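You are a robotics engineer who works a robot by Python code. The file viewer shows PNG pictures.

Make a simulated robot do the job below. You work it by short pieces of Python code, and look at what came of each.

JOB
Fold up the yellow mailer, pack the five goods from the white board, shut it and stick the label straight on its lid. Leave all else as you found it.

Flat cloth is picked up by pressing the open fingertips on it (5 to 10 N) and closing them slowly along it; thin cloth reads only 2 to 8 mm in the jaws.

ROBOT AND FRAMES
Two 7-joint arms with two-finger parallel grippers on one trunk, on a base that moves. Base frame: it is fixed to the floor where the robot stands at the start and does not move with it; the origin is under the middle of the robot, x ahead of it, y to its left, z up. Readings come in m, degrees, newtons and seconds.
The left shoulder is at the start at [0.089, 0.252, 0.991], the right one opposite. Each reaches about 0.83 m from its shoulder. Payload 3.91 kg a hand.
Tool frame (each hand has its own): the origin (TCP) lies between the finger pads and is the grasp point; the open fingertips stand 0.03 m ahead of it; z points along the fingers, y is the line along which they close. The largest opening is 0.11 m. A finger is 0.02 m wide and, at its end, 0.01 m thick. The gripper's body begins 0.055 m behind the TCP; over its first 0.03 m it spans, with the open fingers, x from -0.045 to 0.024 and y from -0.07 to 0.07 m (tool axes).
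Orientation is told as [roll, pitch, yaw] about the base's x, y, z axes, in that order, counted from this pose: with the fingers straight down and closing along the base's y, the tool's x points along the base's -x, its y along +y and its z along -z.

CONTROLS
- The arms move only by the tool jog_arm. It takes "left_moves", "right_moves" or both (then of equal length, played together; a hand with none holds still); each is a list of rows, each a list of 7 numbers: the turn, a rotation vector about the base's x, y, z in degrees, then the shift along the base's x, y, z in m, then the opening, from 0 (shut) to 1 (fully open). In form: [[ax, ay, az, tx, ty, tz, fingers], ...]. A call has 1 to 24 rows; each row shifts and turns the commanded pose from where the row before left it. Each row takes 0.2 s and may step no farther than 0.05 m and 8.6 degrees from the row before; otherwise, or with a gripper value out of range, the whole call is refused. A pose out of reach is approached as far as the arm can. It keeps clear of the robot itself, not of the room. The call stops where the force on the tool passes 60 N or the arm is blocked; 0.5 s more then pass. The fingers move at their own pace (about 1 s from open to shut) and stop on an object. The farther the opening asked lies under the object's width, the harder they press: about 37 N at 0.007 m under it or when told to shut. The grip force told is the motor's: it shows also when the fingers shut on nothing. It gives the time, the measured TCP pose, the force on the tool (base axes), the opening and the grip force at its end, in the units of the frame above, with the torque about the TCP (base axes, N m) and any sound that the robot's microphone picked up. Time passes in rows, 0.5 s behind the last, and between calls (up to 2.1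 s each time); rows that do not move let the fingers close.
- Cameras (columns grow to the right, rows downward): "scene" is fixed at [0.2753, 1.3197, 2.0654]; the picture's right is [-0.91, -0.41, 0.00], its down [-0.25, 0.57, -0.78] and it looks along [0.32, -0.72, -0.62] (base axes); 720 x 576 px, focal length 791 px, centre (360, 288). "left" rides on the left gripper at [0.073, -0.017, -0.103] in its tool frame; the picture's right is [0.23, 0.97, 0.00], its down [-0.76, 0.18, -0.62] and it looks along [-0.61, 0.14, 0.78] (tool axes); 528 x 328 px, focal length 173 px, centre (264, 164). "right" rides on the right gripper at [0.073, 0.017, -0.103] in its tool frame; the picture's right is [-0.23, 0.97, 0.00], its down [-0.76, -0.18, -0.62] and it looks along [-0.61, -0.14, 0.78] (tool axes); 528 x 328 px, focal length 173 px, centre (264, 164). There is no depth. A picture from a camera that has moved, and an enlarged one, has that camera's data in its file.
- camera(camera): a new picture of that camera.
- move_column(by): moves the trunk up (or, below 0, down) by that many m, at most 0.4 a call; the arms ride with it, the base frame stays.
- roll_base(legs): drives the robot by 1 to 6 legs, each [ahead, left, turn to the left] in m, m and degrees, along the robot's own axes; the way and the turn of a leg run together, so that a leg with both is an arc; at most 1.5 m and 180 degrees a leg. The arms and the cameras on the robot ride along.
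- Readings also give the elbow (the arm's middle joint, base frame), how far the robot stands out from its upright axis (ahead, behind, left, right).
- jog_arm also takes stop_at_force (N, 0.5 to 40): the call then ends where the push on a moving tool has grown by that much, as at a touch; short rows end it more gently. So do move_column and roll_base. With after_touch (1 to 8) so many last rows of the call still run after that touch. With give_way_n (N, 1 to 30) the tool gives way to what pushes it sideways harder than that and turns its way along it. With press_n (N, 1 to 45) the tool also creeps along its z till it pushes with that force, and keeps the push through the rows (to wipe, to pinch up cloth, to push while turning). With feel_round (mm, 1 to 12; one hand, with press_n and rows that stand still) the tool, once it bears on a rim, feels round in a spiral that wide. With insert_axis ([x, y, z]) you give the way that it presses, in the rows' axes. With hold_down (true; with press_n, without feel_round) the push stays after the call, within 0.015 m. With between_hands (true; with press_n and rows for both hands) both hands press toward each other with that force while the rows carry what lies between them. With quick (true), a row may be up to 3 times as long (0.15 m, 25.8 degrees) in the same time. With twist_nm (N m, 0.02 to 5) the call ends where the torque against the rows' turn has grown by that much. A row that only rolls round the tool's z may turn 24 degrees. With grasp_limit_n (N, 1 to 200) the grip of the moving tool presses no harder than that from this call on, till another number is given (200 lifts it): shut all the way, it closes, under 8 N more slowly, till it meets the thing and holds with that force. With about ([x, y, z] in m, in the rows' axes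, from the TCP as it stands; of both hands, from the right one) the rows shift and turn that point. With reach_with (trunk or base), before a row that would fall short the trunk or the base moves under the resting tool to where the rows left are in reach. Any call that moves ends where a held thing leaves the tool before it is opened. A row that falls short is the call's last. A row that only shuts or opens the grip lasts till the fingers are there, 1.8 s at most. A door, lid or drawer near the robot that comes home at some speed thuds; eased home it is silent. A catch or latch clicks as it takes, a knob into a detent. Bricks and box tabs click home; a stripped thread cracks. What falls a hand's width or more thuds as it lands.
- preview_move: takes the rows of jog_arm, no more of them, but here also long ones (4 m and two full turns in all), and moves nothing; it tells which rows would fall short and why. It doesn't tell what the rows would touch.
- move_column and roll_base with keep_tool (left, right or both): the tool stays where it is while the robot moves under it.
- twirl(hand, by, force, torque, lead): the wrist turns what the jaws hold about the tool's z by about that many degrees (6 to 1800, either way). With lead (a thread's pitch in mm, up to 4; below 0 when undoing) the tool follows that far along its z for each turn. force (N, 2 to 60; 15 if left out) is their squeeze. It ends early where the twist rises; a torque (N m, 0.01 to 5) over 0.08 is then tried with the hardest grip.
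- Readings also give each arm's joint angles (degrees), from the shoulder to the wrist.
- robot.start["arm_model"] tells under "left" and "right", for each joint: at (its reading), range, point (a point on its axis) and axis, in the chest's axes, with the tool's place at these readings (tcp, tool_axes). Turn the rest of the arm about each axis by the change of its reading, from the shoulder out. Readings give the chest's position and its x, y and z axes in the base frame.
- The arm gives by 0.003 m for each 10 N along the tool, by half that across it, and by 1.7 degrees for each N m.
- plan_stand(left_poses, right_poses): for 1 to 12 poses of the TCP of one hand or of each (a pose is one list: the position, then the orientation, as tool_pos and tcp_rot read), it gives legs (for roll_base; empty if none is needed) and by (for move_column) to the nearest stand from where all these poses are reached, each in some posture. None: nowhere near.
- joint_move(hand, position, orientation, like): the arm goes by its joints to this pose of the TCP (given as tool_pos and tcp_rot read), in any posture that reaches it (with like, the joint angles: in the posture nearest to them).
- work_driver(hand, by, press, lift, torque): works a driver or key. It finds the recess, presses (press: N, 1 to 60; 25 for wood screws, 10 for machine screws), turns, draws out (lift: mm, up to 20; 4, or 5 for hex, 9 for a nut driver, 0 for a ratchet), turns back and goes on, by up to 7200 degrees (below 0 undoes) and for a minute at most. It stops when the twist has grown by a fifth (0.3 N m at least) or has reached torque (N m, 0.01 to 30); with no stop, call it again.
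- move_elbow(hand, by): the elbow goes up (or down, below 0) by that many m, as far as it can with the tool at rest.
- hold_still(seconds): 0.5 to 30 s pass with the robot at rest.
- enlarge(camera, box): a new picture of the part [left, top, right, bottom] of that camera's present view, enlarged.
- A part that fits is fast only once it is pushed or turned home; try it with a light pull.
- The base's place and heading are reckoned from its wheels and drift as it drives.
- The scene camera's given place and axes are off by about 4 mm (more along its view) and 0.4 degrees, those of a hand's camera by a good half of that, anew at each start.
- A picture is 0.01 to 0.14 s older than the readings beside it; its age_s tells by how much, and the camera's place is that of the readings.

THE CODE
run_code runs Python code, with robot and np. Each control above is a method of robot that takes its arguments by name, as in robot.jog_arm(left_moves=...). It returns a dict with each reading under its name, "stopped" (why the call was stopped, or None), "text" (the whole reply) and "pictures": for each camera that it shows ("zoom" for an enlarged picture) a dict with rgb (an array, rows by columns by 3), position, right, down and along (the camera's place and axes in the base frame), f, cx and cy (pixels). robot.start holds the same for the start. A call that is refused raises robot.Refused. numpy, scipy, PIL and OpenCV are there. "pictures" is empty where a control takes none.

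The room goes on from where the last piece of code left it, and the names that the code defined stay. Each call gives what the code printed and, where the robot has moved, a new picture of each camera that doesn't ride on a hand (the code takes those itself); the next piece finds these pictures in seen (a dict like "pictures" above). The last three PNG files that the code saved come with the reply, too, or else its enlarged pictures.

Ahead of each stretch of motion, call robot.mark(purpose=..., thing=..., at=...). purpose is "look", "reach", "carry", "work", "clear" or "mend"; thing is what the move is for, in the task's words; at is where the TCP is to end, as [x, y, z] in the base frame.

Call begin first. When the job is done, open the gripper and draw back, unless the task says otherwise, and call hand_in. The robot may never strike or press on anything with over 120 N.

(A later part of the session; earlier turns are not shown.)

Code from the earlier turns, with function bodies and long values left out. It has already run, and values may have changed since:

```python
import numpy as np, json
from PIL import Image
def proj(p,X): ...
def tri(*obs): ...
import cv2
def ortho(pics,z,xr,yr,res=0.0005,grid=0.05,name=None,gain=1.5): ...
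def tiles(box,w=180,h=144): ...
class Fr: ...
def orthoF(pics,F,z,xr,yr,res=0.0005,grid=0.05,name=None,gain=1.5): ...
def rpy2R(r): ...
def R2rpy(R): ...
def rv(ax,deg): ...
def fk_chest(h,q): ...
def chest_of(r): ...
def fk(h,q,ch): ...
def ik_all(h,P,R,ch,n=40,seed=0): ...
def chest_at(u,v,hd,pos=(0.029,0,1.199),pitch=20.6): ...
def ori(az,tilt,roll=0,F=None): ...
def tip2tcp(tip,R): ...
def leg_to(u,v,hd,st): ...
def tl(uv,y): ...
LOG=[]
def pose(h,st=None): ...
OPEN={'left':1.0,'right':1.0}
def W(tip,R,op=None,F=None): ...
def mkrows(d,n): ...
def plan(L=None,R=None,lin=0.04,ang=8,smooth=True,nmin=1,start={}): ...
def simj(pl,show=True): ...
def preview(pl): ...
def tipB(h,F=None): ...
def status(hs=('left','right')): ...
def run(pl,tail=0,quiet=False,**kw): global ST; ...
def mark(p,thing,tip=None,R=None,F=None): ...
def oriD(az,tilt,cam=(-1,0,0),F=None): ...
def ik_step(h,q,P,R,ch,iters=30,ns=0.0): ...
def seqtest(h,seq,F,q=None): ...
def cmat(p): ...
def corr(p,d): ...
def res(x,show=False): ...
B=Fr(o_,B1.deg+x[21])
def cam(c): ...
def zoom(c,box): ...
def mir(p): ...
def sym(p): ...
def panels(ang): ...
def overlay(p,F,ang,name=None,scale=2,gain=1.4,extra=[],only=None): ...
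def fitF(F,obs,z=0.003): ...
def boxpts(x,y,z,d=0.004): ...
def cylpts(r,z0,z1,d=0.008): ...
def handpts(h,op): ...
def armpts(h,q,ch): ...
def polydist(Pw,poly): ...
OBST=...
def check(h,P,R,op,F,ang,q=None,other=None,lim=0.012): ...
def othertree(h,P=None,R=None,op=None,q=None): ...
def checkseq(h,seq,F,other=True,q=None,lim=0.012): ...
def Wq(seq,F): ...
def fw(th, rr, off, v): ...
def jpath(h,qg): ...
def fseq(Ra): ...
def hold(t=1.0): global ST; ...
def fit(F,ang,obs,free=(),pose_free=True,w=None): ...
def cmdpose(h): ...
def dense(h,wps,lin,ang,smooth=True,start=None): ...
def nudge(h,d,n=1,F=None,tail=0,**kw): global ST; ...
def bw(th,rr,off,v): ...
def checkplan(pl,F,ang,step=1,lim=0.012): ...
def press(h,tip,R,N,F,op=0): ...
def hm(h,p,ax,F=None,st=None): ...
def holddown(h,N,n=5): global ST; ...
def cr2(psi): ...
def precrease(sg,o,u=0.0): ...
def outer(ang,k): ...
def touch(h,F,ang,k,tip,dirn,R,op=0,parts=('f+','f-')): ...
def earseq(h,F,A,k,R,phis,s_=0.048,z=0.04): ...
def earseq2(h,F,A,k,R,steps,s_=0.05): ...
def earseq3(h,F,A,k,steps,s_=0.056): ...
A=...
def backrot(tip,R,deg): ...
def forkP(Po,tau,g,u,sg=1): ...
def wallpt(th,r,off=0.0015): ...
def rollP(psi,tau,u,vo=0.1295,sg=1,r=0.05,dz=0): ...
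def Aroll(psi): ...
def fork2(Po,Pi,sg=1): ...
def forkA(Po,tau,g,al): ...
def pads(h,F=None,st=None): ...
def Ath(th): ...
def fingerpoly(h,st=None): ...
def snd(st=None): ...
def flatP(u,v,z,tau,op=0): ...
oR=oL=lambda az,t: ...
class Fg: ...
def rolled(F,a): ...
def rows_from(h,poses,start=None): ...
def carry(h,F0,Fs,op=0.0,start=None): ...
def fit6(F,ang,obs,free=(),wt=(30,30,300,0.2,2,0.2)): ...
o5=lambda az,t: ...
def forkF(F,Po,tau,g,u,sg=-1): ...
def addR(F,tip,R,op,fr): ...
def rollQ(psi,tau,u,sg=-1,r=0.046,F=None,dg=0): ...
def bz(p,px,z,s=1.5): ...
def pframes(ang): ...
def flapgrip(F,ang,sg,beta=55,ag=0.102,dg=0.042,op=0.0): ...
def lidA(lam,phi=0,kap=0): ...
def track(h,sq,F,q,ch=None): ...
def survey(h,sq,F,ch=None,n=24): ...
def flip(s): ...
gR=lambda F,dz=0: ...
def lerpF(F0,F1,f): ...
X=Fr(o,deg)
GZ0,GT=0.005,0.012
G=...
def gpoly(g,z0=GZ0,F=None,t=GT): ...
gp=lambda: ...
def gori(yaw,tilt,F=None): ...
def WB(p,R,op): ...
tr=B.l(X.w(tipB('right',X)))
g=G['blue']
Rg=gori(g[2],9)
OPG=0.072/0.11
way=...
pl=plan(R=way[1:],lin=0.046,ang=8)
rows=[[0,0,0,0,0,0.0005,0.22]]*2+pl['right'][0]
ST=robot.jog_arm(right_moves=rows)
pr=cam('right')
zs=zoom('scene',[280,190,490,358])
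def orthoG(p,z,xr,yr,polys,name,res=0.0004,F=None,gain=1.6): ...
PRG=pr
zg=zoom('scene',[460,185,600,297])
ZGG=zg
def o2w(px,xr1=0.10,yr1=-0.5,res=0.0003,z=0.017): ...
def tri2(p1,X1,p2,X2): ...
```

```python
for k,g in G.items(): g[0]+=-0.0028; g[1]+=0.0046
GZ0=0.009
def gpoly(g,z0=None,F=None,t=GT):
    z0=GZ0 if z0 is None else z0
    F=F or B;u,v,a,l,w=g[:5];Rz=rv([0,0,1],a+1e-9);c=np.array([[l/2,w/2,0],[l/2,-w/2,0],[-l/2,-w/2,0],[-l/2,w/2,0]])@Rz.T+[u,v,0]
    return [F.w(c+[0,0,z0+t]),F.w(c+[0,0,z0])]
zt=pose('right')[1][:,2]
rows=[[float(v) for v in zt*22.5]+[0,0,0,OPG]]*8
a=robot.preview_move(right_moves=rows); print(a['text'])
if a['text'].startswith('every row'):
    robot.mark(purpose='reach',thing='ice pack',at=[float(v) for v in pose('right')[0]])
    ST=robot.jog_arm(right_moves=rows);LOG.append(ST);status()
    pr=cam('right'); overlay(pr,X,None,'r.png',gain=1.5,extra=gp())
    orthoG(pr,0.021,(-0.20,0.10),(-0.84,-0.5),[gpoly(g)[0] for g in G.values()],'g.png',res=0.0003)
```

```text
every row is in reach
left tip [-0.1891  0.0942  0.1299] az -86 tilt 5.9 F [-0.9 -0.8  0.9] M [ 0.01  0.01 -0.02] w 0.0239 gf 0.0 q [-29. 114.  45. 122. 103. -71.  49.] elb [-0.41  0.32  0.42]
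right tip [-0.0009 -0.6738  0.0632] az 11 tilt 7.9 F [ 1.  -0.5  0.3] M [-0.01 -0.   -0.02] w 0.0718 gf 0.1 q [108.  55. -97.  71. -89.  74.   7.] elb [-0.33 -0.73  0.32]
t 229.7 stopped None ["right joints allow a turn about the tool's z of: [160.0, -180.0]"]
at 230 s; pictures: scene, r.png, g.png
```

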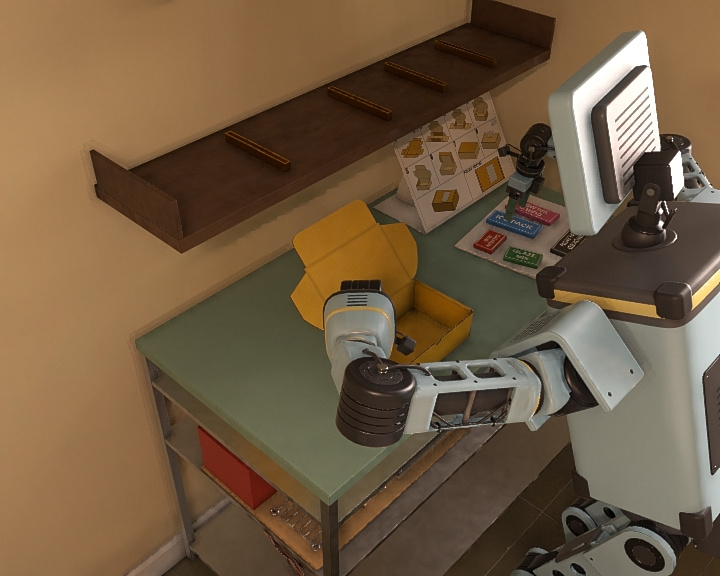

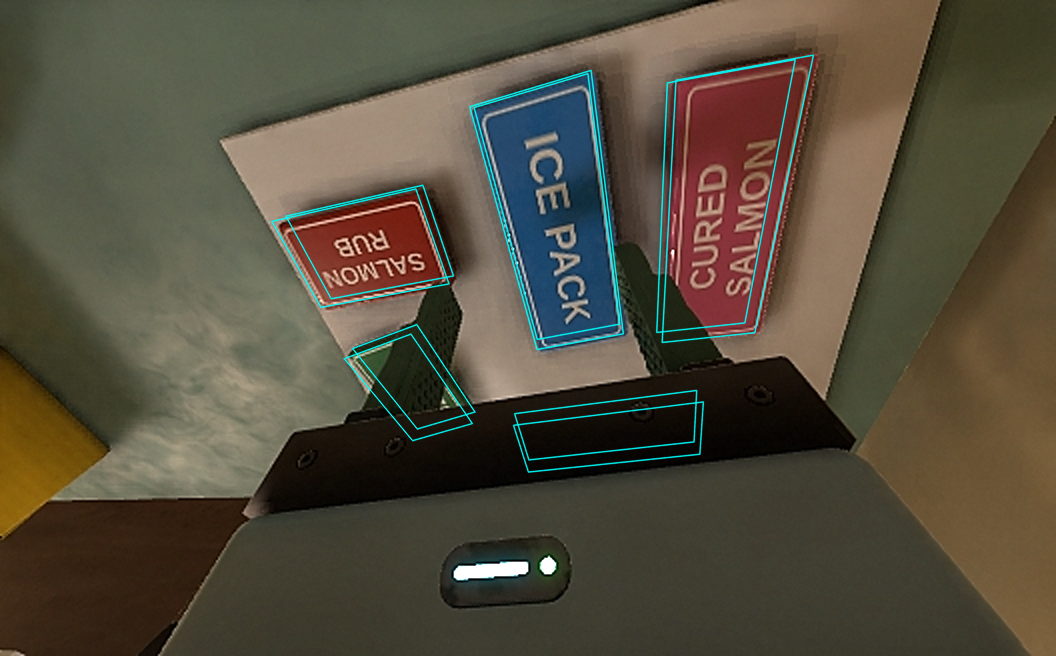

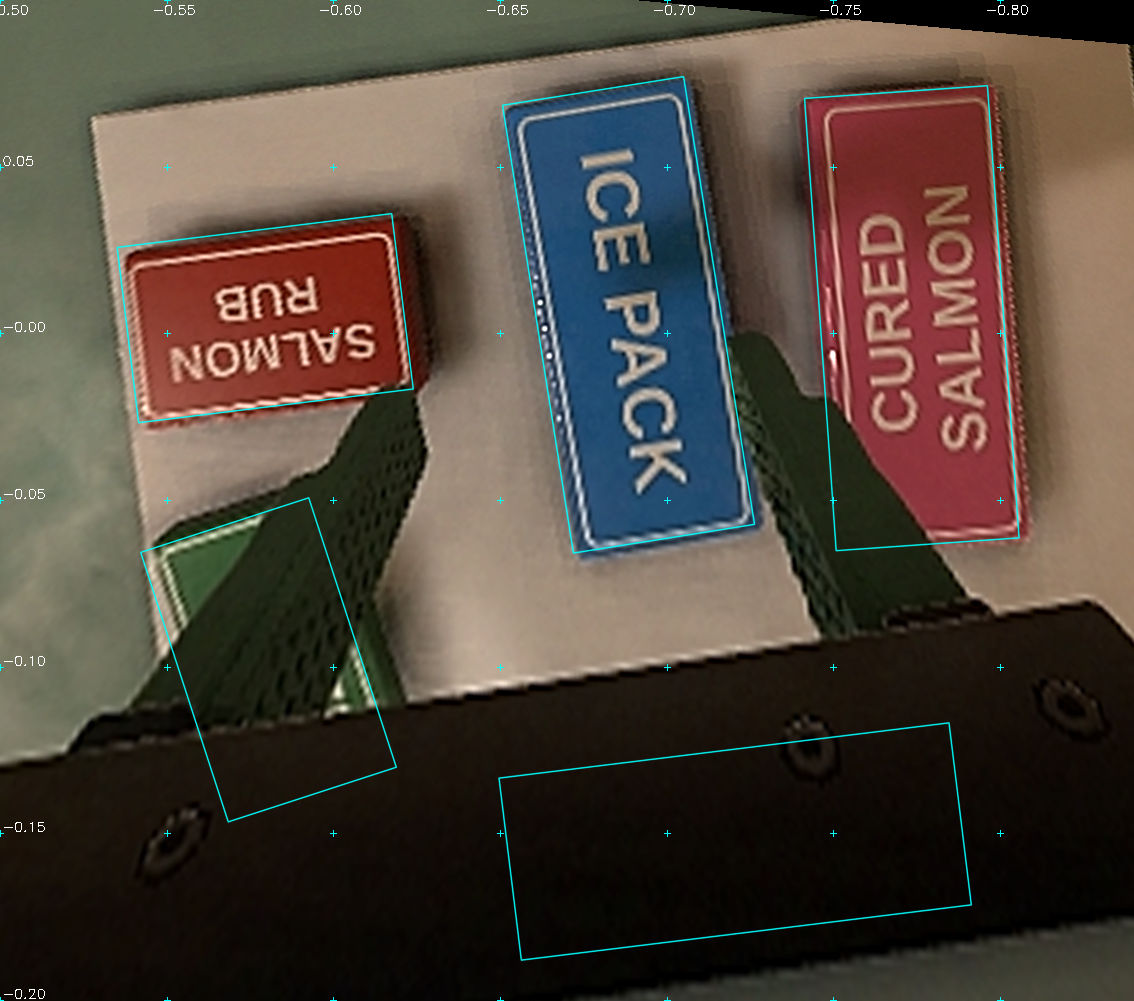

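```python
import inspect
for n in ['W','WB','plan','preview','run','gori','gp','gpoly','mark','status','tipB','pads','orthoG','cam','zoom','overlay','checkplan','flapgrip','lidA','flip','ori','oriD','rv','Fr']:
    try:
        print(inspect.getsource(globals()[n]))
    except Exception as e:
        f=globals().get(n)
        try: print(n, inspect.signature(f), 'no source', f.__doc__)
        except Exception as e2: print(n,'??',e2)
print(G); print(A)
status()
```

```text
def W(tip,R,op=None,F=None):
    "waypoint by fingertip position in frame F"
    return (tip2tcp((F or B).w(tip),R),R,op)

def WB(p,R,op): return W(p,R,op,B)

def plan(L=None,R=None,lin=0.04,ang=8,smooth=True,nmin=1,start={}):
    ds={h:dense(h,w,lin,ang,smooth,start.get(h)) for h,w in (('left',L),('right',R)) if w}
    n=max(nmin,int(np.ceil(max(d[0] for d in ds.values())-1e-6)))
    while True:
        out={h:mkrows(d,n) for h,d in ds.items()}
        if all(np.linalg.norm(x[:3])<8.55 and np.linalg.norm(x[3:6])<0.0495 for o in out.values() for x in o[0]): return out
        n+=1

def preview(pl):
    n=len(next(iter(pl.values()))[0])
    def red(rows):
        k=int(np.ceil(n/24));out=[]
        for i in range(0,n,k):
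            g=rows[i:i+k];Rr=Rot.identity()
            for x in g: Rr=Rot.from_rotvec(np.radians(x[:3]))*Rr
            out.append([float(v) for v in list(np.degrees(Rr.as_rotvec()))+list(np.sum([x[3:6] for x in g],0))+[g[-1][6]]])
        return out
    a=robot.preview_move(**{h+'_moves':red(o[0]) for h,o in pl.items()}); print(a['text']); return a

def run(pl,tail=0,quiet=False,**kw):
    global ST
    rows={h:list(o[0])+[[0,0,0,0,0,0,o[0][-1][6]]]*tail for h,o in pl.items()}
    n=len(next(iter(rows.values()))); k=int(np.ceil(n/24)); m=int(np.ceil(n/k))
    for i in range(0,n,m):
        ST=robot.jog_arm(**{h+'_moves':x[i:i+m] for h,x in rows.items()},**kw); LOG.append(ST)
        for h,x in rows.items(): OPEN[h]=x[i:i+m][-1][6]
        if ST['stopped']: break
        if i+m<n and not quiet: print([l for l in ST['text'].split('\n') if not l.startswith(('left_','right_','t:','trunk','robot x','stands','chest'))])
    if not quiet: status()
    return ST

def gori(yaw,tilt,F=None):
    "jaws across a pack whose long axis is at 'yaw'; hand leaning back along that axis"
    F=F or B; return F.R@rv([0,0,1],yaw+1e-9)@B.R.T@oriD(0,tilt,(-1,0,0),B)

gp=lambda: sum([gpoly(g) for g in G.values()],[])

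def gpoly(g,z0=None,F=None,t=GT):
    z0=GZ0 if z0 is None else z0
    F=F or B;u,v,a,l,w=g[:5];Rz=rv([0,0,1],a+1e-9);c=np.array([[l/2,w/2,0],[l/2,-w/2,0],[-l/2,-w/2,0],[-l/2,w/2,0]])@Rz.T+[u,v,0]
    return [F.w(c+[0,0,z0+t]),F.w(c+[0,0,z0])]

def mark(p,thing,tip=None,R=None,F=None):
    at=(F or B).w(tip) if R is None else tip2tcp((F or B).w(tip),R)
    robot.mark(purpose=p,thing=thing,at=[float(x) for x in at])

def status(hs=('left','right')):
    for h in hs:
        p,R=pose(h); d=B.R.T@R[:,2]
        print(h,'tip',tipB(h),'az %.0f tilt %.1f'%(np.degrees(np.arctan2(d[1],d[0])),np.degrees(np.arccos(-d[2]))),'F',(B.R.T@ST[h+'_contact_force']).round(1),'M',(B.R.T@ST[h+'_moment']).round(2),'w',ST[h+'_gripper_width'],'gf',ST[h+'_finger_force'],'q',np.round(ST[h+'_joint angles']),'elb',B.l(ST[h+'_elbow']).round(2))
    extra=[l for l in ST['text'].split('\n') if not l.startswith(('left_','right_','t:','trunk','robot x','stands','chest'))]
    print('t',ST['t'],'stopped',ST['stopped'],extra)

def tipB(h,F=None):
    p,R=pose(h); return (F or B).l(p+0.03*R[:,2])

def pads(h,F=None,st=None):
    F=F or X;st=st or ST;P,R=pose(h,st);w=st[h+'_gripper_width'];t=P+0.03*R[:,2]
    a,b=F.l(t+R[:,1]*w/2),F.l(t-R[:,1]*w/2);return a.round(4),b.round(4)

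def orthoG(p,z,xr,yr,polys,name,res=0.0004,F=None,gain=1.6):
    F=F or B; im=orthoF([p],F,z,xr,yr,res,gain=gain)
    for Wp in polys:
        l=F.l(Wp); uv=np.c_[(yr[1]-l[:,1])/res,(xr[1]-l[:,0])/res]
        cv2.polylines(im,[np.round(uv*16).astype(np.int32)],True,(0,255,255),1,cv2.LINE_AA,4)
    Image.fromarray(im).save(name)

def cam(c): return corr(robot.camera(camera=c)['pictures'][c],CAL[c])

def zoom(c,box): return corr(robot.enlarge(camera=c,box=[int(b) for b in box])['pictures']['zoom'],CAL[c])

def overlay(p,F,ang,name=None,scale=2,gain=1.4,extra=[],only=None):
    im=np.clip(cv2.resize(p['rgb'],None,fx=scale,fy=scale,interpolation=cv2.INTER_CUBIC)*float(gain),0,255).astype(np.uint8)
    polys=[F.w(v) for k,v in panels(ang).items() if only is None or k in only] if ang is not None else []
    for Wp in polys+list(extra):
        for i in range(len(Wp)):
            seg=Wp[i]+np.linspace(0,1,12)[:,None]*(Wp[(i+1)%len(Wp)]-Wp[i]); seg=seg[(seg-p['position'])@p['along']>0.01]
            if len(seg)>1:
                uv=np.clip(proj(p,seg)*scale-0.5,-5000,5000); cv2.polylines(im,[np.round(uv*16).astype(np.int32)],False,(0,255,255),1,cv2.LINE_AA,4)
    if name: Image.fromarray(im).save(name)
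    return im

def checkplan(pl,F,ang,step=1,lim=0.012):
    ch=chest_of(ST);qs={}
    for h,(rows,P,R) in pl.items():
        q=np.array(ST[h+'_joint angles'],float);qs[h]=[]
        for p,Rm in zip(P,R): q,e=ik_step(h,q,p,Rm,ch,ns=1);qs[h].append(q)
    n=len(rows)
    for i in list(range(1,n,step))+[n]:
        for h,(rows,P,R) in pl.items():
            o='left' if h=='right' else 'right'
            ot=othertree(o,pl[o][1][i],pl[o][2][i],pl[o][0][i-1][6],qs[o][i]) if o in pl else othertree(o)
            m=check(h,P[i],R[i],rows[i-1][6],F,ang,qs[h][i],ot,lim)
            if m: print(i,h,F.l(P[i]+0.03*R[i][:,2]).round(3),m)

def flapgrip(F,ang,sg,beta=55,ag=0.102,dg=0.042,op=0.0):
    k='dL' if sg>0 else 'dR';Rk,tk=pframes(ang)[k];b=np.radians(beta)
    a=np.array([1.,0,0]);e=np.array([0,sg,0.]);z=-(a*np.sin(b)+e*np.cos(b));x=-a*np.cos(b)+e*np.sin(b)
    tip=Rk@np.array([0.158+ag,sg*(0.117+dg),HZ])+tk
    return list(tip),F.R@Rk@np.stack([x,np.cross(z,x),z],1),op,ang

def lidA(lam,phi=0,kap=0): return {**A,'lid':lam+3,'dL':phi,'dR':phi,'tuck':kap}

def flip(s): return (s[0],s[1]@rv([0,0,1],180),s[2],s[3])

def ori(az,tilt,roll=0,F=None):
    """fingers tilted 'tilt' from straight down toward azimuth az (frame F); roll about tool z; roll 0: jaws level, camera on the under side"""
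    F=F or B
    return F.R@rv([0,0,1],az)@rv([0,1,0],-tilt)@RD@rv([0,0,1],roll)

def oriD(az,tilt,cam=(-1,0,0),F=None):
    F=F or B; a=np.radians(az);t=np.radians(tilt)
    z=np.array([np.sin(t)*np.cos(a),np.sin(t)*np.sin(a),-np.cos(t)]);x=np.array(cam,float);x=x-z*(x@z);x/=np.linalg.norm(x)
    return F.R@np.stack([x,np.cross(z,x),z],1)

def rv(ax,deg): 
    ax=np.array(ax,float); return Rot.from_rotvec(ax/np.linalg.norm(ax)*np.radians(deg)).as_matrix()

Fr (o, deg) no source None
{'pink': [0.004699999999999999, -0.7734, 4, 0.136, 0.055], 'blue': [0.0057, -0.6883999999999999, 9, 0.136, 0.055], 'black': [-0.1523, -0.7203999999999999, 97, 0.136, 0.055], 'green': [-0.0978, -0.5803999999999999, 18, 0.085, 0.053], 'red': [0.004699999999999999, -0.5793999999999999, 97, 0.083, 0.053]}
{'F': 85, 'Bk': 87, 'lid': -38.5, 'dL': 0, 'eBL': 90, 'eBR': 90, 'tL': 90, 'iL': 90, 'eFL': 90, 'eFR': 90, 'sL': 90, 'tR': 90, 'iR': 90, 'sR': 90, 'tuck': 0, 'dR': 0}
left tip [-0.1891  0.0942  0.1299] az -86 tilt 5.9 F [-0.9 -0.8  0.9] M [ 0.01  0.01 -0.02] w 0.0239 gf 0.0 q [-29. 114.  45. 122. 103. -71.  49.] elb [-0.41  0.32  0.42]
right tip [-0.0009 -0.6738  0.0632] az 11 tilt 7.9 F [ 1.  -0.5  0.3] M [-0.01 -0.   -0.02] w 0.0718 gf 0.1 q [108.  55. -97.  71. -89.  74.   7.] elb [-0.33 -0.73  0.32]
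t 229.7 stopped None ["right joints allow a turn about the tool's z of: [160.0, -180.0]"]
at 230 s; pictures: none, as the robot has not moved
```

```python
pS=cam('scene'); Image.fromarray(cv2.resize(pS['rgb'],None,fx=1.6,fy=1.6,interpolation=cv2.INTER_CUBIC)).save('s.png')
pR=cam('right'); overlay(pR,X,None,'r.png',scale=2,gain=1.3,extra=gp())
orthoG(pR,0.019,(-0.24,0.12),(-0.86,-0.50),[gpoly(g)[0] for g in G.values()],'o.png')
print(GZ0,GT,OPG)
```

```text
0.009 0.012 0.6545454545454545
at 230 s; pictures: s.png, r.png, o.png
```

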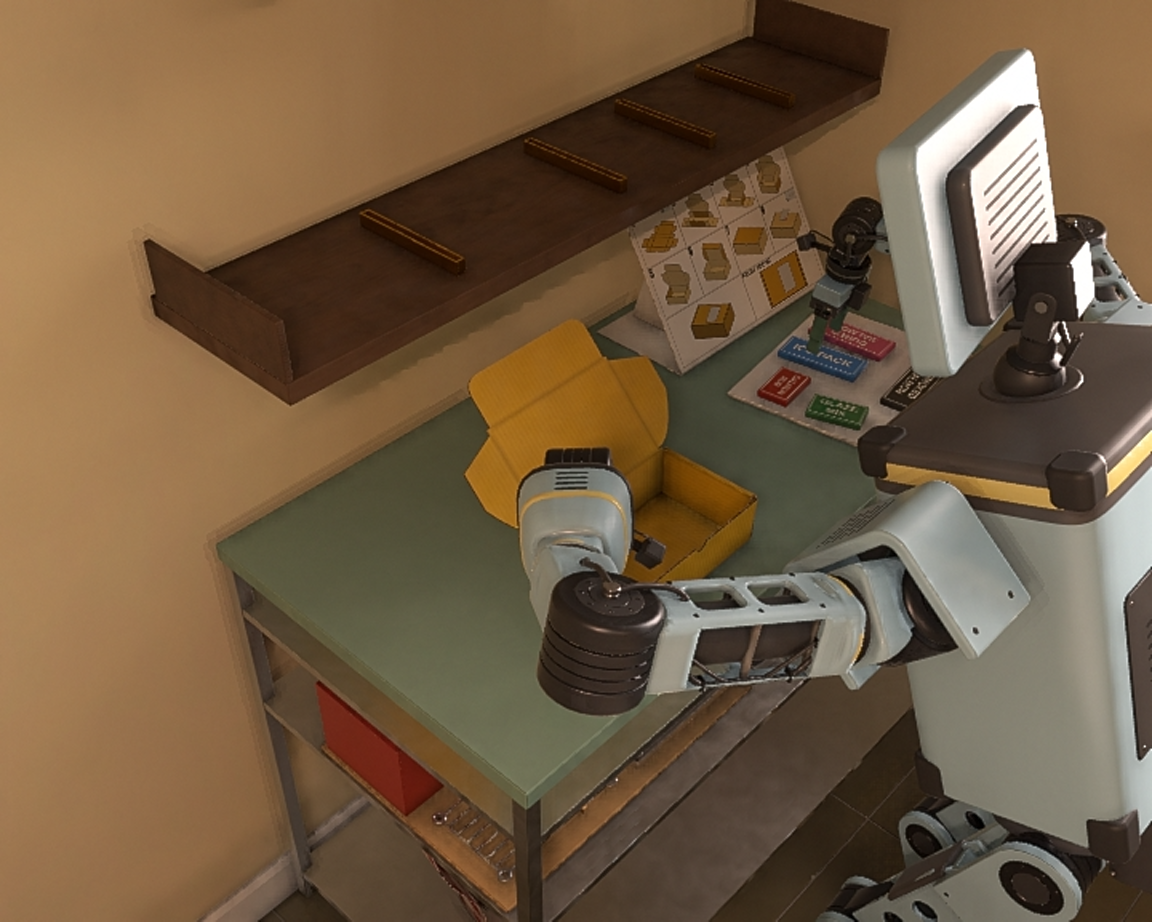

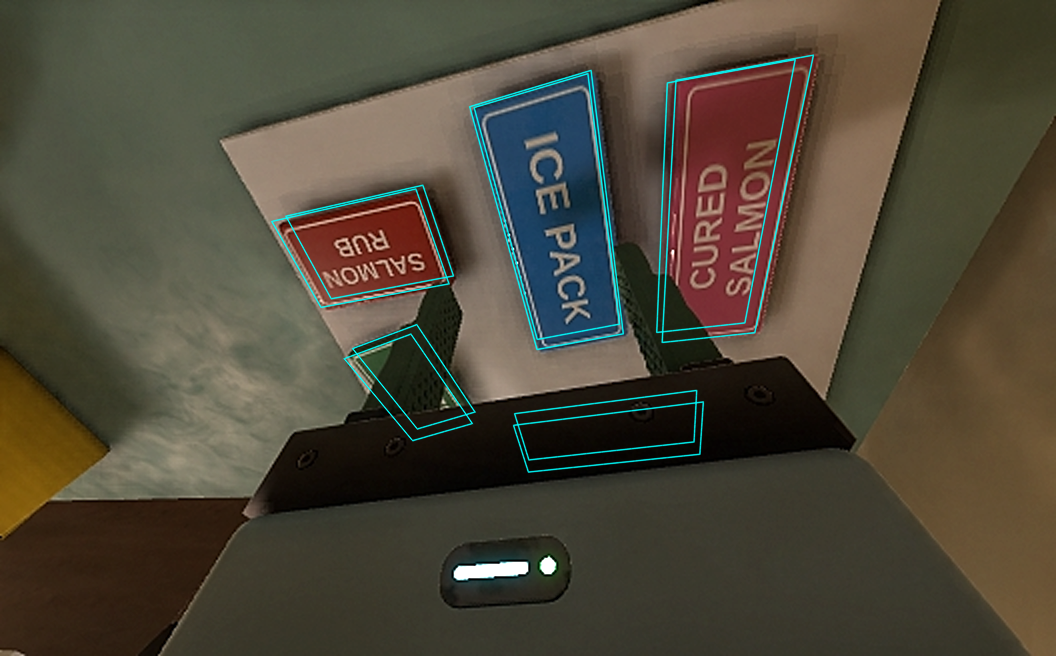

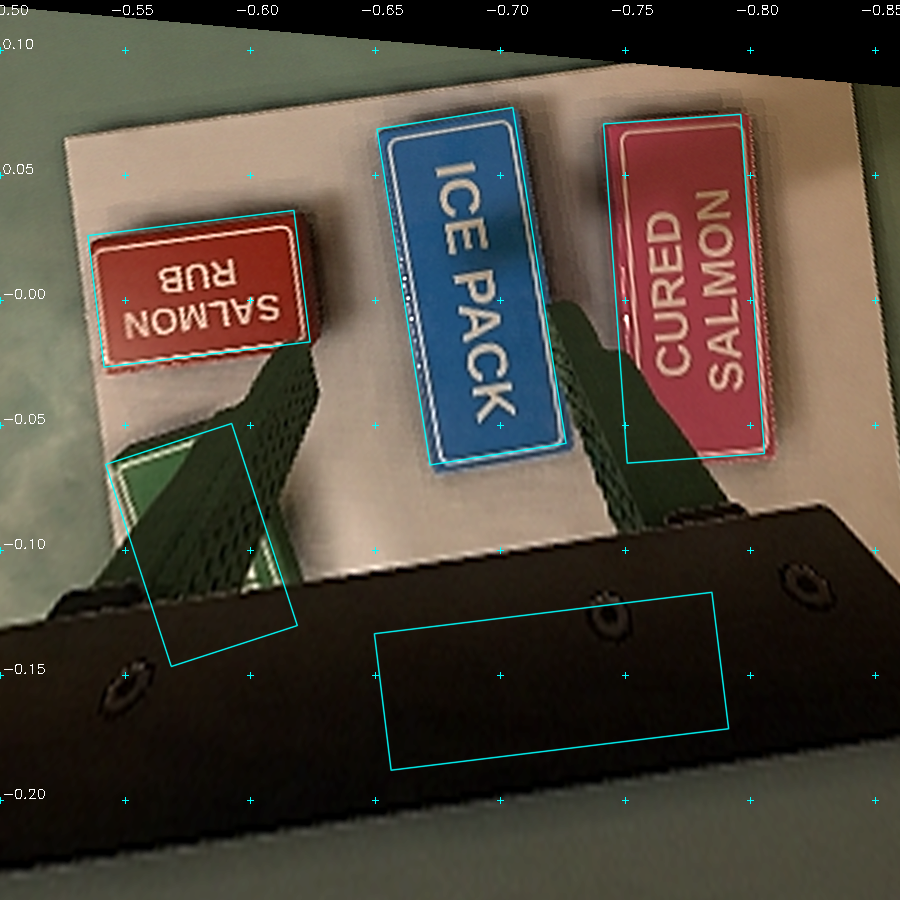

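```python
for g in G.values(): g[0]-=0.001; g[1]-=0.0015
GO=lambda yaw,tilt,F=None: gori(yaw,tilt,F)@rv([0,0,1],180)
z=zoom('scene',[385,85,525,240]); Image.fromarray(z['rgb']).save('card.png')
g=G['blue']; Rg=GO(g[2],8)
plD=plan(R=[WB([g[0],g[1],0.036],Rg,OPG)],lin=0.02)
a=preview(plD)
print(len(plD['right'][0]))
# whole way preview
Rb=GO(0,8,X)
pl=plan(R=[WB([g[0],g[1],0.036],Rg,OPG),WB([g[0],g[1],0.009],Rg,OPG),WB([g[0]-0.01,g[1]+0.01,0.06],Rg,0.5),WB([-0.09,-0.42,0.125],Rb,0.5),W([0.004,0.02,0.115],Rb,0.5,X),W([0.004,0.04,0.07],Rb,0.5,X),W([0.004,0.04,0.005],Rb,0.5,X)])
a=preview(pl); checkplan(pl,X,A)
```

```text
every row is in reach
2
every row is in reach
21 right [0.004 0.04  0.005] f+~bot 1, f+~TABLE 4, f-~bot 1, f-~TABLE 4
at 230 s; pictures: scene, card.png
```

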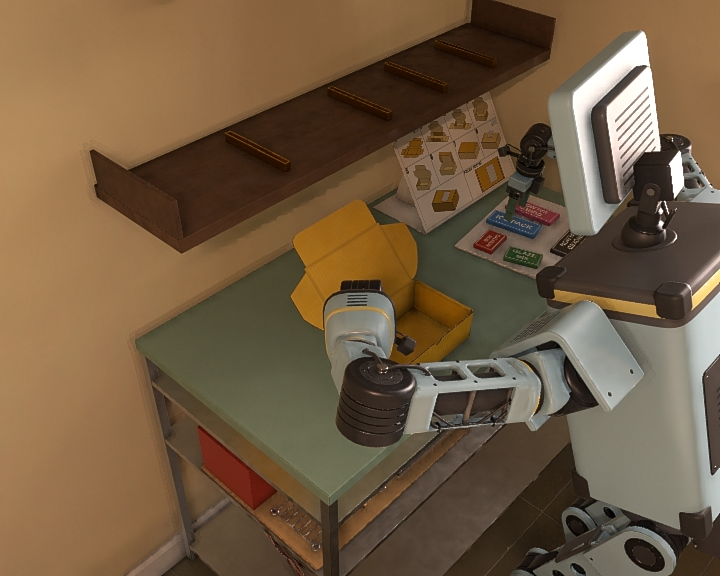

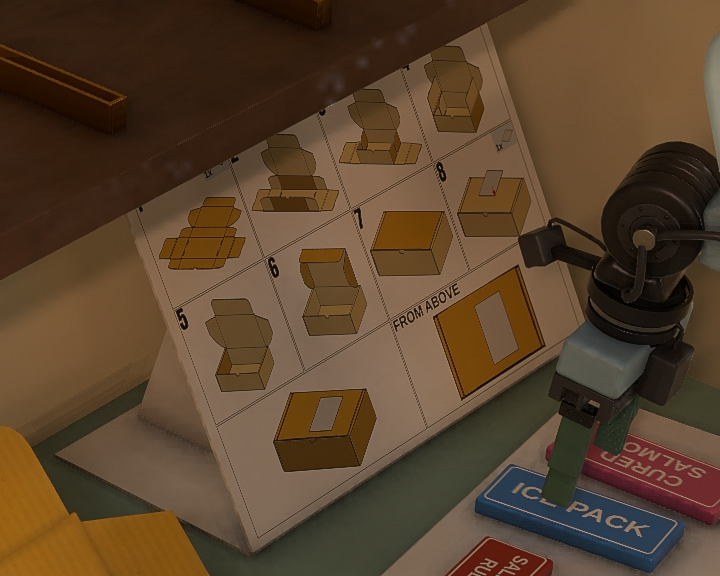

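```python
mark('reach','ice pack',[g[0],g[1],0.008],Rg,B)
pl=plan(R=[WB([g[0],g[1],0.034],Rg,OPG)],lin=0.02)
run(pl,quiet=True)
pl=plan(R=[WB([g[0],g[1],0.006],Rg,OPG)],lin=0.005)
run(pl,stop_at_force=3)
pR=cam('right'); overlay(pR,X,None,'r.png',scale=2,gain=1.3,extra=gp())
z=zoom('scene',[470,170,570,250]); Image.fromarray(z['rgb']).save('z.png')
```

```text
left tip [-0.1891  0.0944  0.1296] az -86 tilt 5.9 F [-0.5 -0.3 -0.4] M [0.05 0.01 0.01] w 0.0239 gf 0.0 q [-29. 114.  45. 122. 103. -71.  49.] elb [-0.41  0.33  0.42]
right tip [ 0.0052 -0.6903  0.0105] az 9 tilt 7.9 F [-0.6  0.1 -0.1] M [ 0.01  0.   -0.01] w 0.0718 gf 0.0 q [102.  53. -97.  64. -89.  68.   2.] elb [-0.32 -0.72  0.3 ]
t 232.5 stopped stopped in row 6 (right hand): the force on the tool changed by as much as was asked; the commanded pose now lies on the row's line, as far along as the tool got ["right joints allow a turn about the tool's z of: [170.0, -170.0]", "stopped in row 6 (right hand): the force on the tool changed by as much as was asked; the commanded pose now lies on the row's line, as far along as the tool got"]
at 232 s; pictures: scene, r.png, z.png
```

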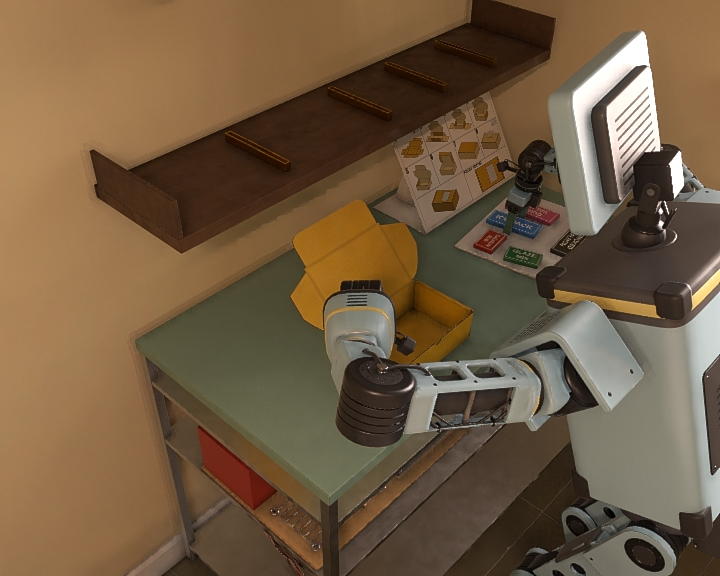

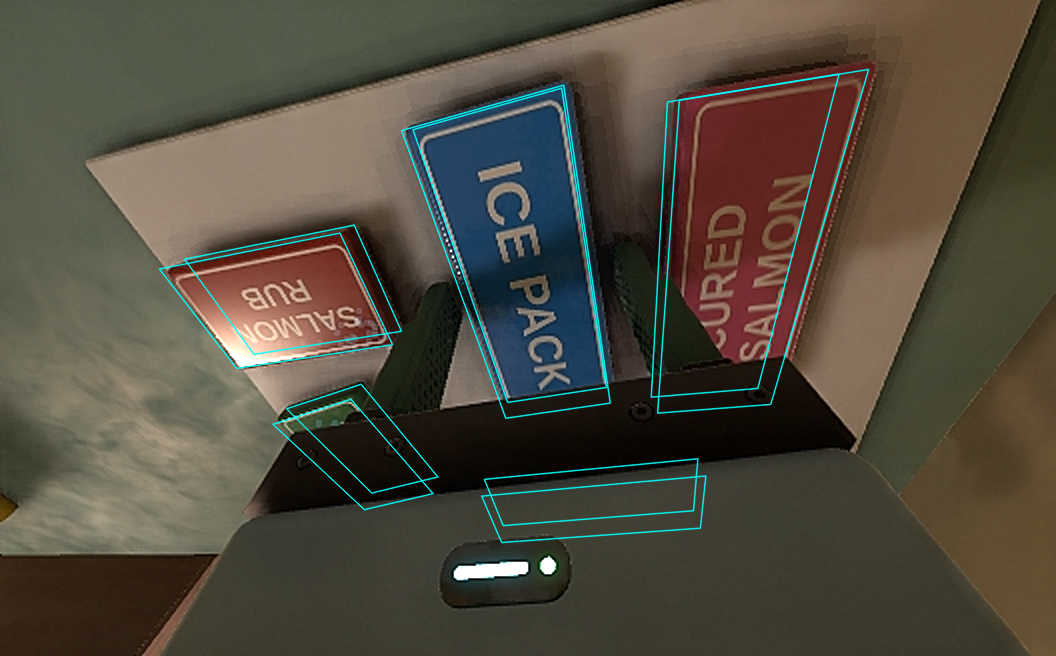

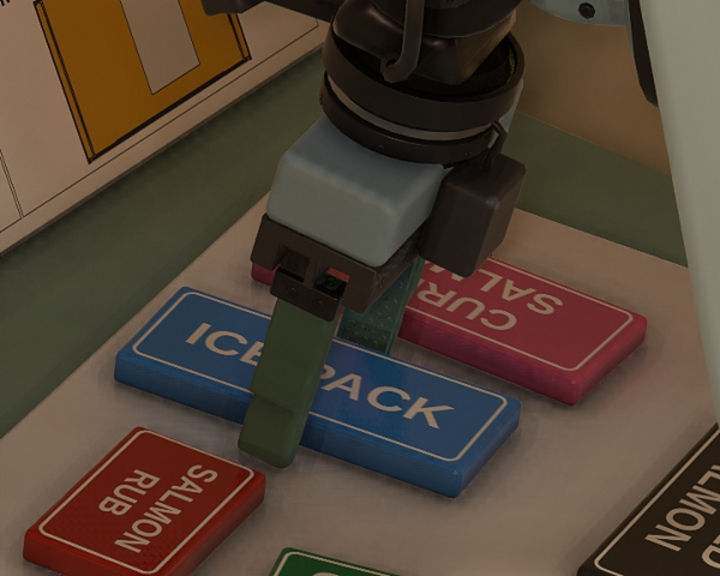

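```python
mark('reach','ice pack',[g[0],g[1],0.0108],Rg,B)
ST=robot.jog_arm(right_moves=[[0,0,0,0,0,0.0005,0.0]],grasp_limit_n=15); LOG.append(ST); OPEN['right']=0.0
status(('right',))
w=ST['right_gripper_width']
if 0.045<w<0.062:
    pl=plan(R=[WB([g[0]-0.002,g[1]+0.002,0.035],Rg,0),WB([g[0]-0.02,g[1]+0.04,0.075],Rg,0),WB([-0.09,-0.42,0.125],Rb,0),W([0.004,0.0,0.122],Rb,0,X),W([0.004,0.04,0.10],Rb,0,X)])
    if preview(pl)['text'].startswith('every row'):
        mark('carry','ice pack',[0.004,0.04,0.006],Rb,X)
        run(pl)
pR=cam('right'); overlay(pR,X,A,'r.png',scale=2,gain=1.3,extra=gpoly([0.004,0.04,0,0.136,0.055],0.098,X))
z=zoom('scene',[330,220,500,380]); overlay(z,X,A,'z.png',scale=1.4,gain=1.3,extra=gpoly([0.004,0.04,0,0.136,0.055],0.098,X))
```

```text
right tip [ 0.0052 -0.6902  0.0105] az 9 tilt 7.9 F [-0.2  0.2  0.2] M [ 0.02  0.04 -0.01] w 0.0577 gf 14.5 q [102.  53. -97.  64. -89.  68.   2.] elb [-0.32 -0.72  0.3 ]
t 233.6 stopped None ["right joints allow a turn about the tool's z of: [170.0, -170.0]"]
every row is in reach
left tip [-0.1889  0.0927  0.1298] az -86 tilt 5.9 F [-0.9 -0.   0.7] M [ 0.01 -0.01  0.03] w 0.0239 gf 0.0 q [-29. 114.  45. 122. 103. -71.  49.] elb [-0.41  0.32  0.42]
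right tip [-0.0896 -0.0887  0.1038] az 0 tilt 8.1 F [ 0.2 -0.5 -1. ] M [ 0.05 -0.05  0.03] w 0.0577 gf 14.4 q [111. -12. -94.  64. -95.  84.  77.] elb [-0.22 -0.38  0.34]
t 237.6 stopped None ["right joints allow a turn about the tool's z of: [90.0, -240.0]"]
at 238 s; pictures: scene, r.png, z.png
```

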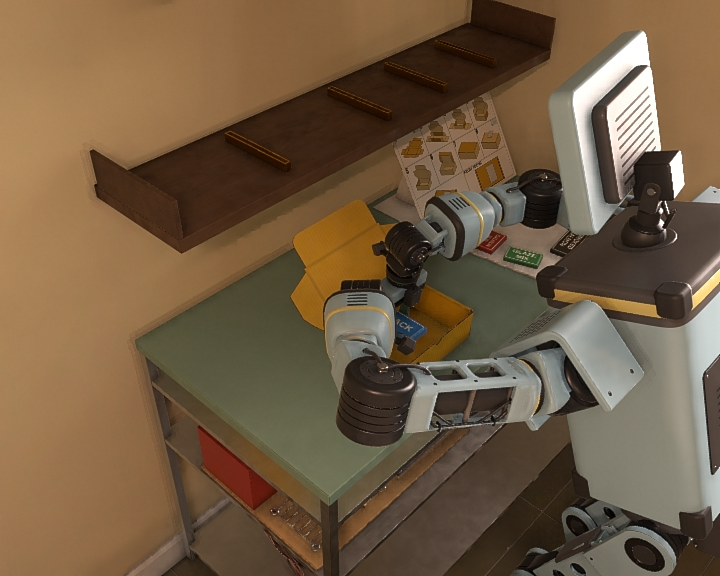

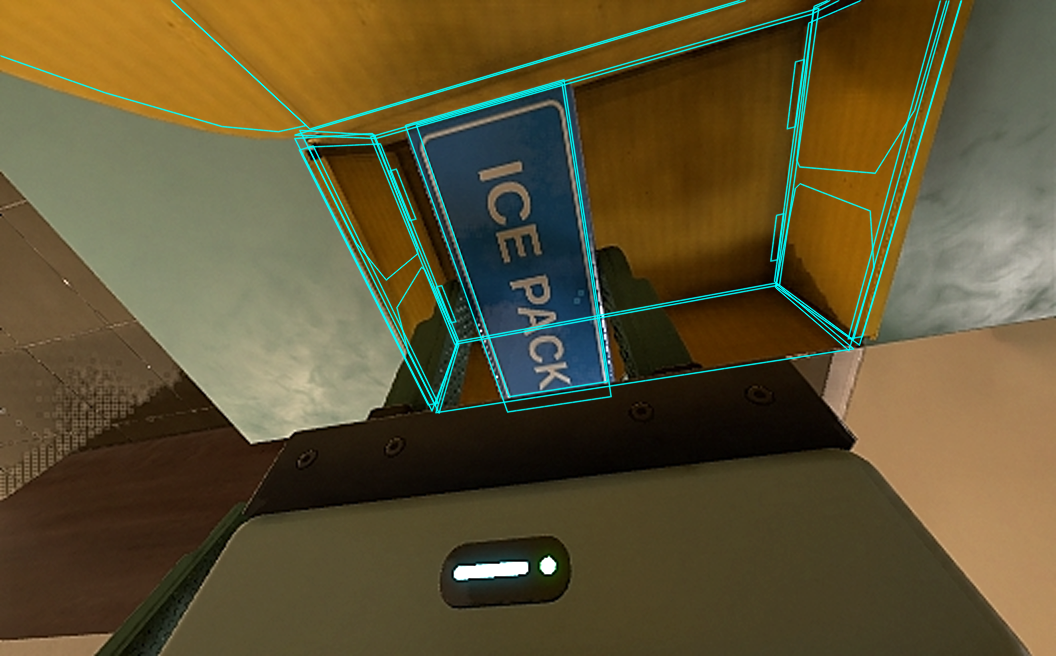

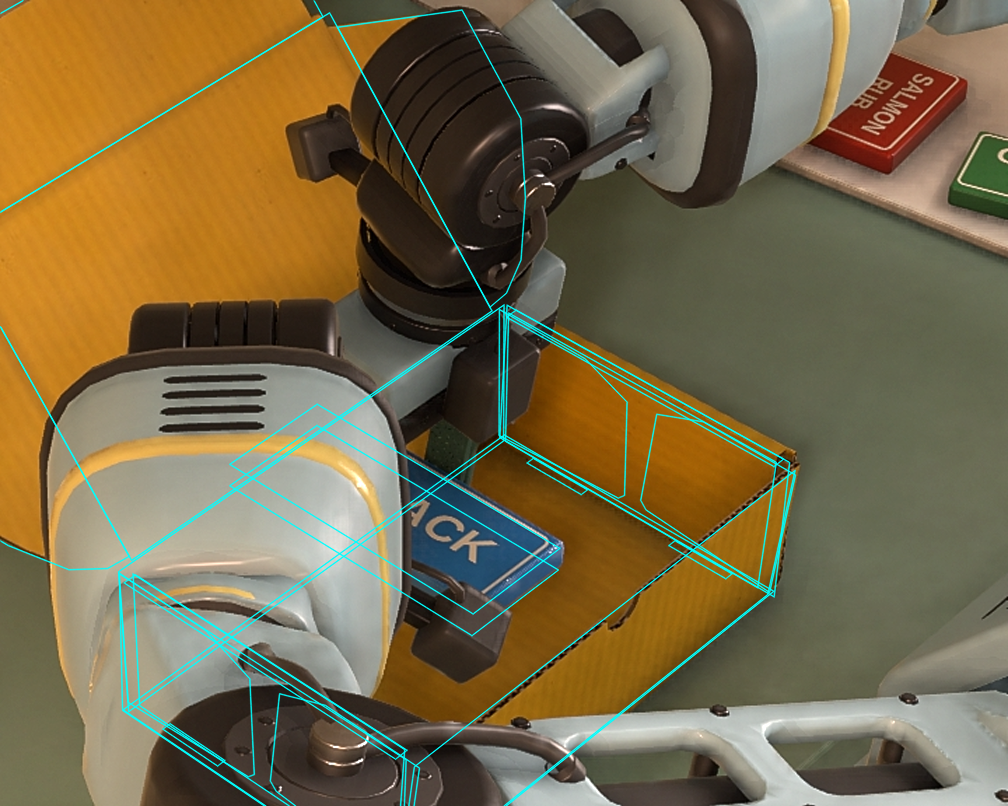

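```python
print(tipB('right',X))
pR=cam('right')
rect=lambda u0,u1,v0,v1,z:X.w(np.array([[u0,v0,z],[u1,v0,z],[u1,v1,z],[u0,v1,z]]))
orthoG(pR,0.003,(-0.11,0.11),(-0.15,0.15),[rect(-0.0775,0.0775,-0.1195,0.1195,0.003)],'o1.png',res=0.0003,F=X,gain=2.2)
orthoG(pR,0.081,(-0.11,0.11),(-0.15,0.15),[rect(-0.0775,0.0775,-0.1195,0.1195,0.081)],'o2.png',res=0.0003,F=X,gain=2.2)
t=tipB('right',X)
orthoG(pR,t[2]+0.0105,(-0.11,0.11),(-0.15,0.15),[rect(t[0]-0.068,t[0]+0.068,t[1]-0.029,t[1]+0.029,0.081)],'o3.png',res=0.0003,F=X,gain=2.2)
```

```text
[0.0019 0.0405 0.1038]
at 238 s; pictures: o1.png, o2.png, o3.png
```

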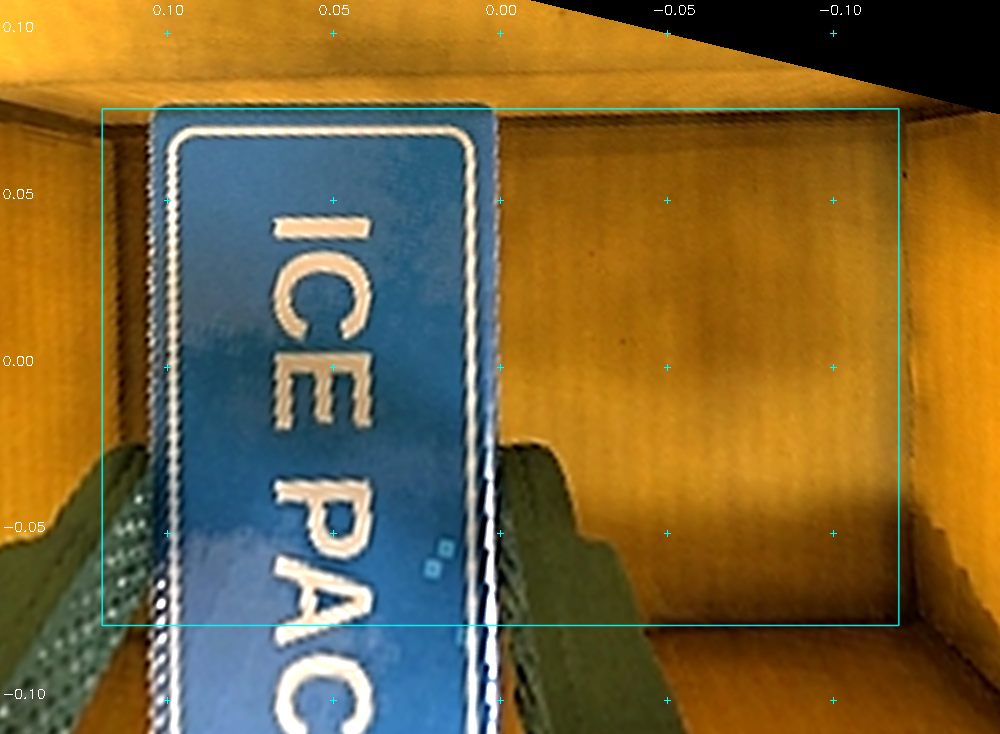

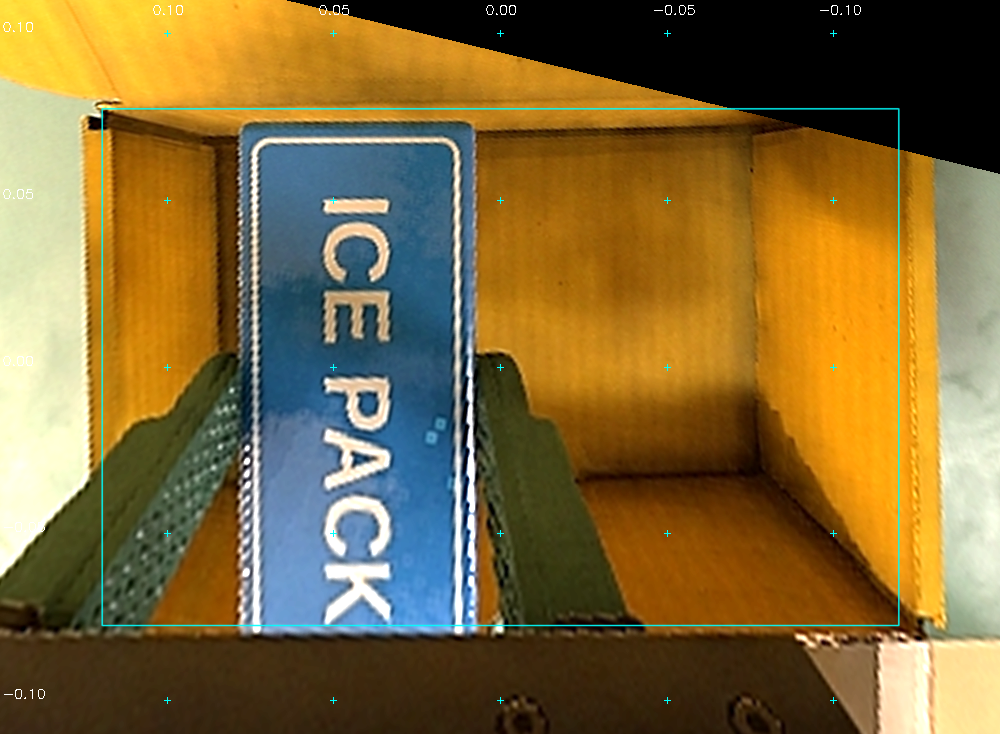

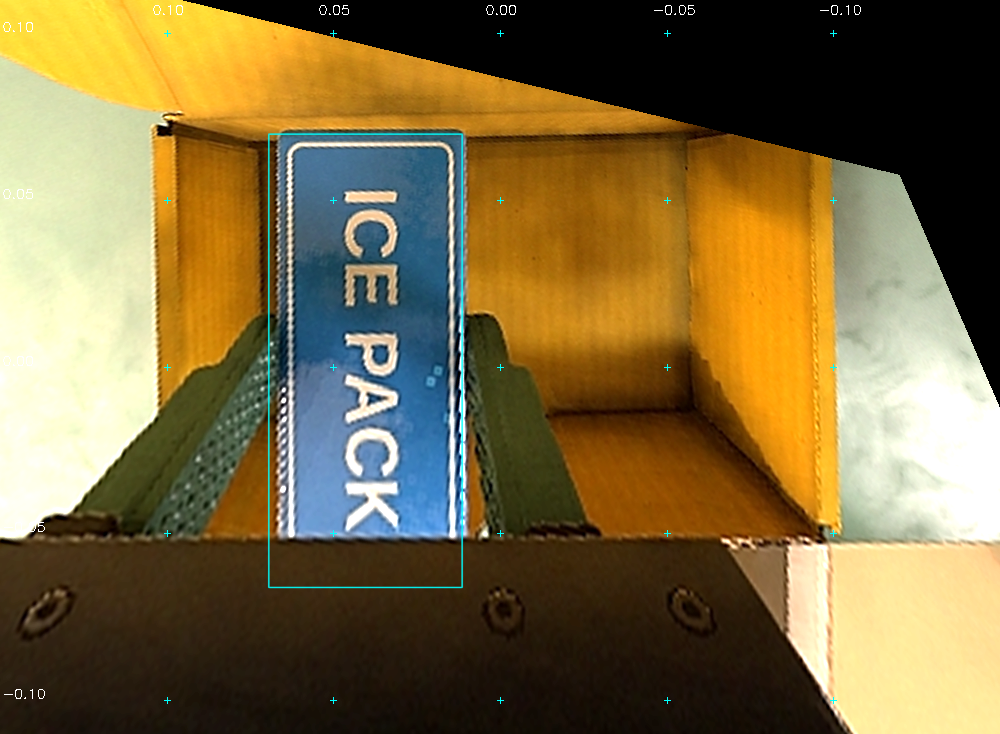

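```python
r=robot.camera(camera='right'); print([k for k in r.keys()])
p=r['pictures']['right']
P,R=pose('right'); print(X.l(p['position']), X.l(P+R@np.array([0.073,0.017,-0.103])))
```

```text
['stopped', 'text', 'taken', 'pictures']
[0.0568 0.0214 0.2458] [0.0554 0.0232 0.2457]
at 238 s; pictures: none, as the robot has not moved
```

```python
mark('carry','ice pack',[0.001,0.04,0.005],Rb,X)
run(plan(R=[W([0.0005,0.04,0.06],Rb,0,X),W([0.001,0.04,0.017],Rb,0,X)],lin=0.025),quiet=True)
print(tipB('right',X),ST['stopped'],X.R.T@ST['right_contact_force'])
run(plan(R=[W([0.001,0.04,0.002],Rb,0,X)],lin=0.005),stop_at_force=3)
print(tipB('right',X))
pR=cam('right'); overlay(pR,X,A,'r.png',scale=2,gain=1.6)
```

```text
[0.003  0.0411 0.0135] None [ 0.0832 -0.8204 -1.9   ]
left tip [-0.1885  0.0941  0.1294] az -86 tilt 5.9 F [ 0.6  0.  -0.1] M [-0.03  0.01 -0.02] w 0.0239 gf 0.1 q [-30. 114.  45. 122. 103. -71.  49.] elb [-0.41  0.32  0.42]
right tip [-0.0902 -0.0895  0.0054] az -0 tilt 8.1 F [-1.4  0.3 -0.5] M [-0.04 -0.03  0.02] w 0.0577 gf 14.4 q [ 102.  -13. -100.   61. -101.   77.   76.] elb [-0.23 -0.37  0.29]
t 240.2 stopped stopped in row 3 (right hand): the force on the tool changed by as much as was asked; the commanded pose now lies on the row's line, as far along as the tool got ["right joints allow a turn about the tool's z of: [100.0, -240.0]", "stopped in row 3 (right hand): the force on the tool changed by as much as was asked; the commanded pose now lies on the row's line, as far along as the tool got"]
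[0.0013 0.0397 0.0054]
at 240 s; pictures: scene, r.png
```

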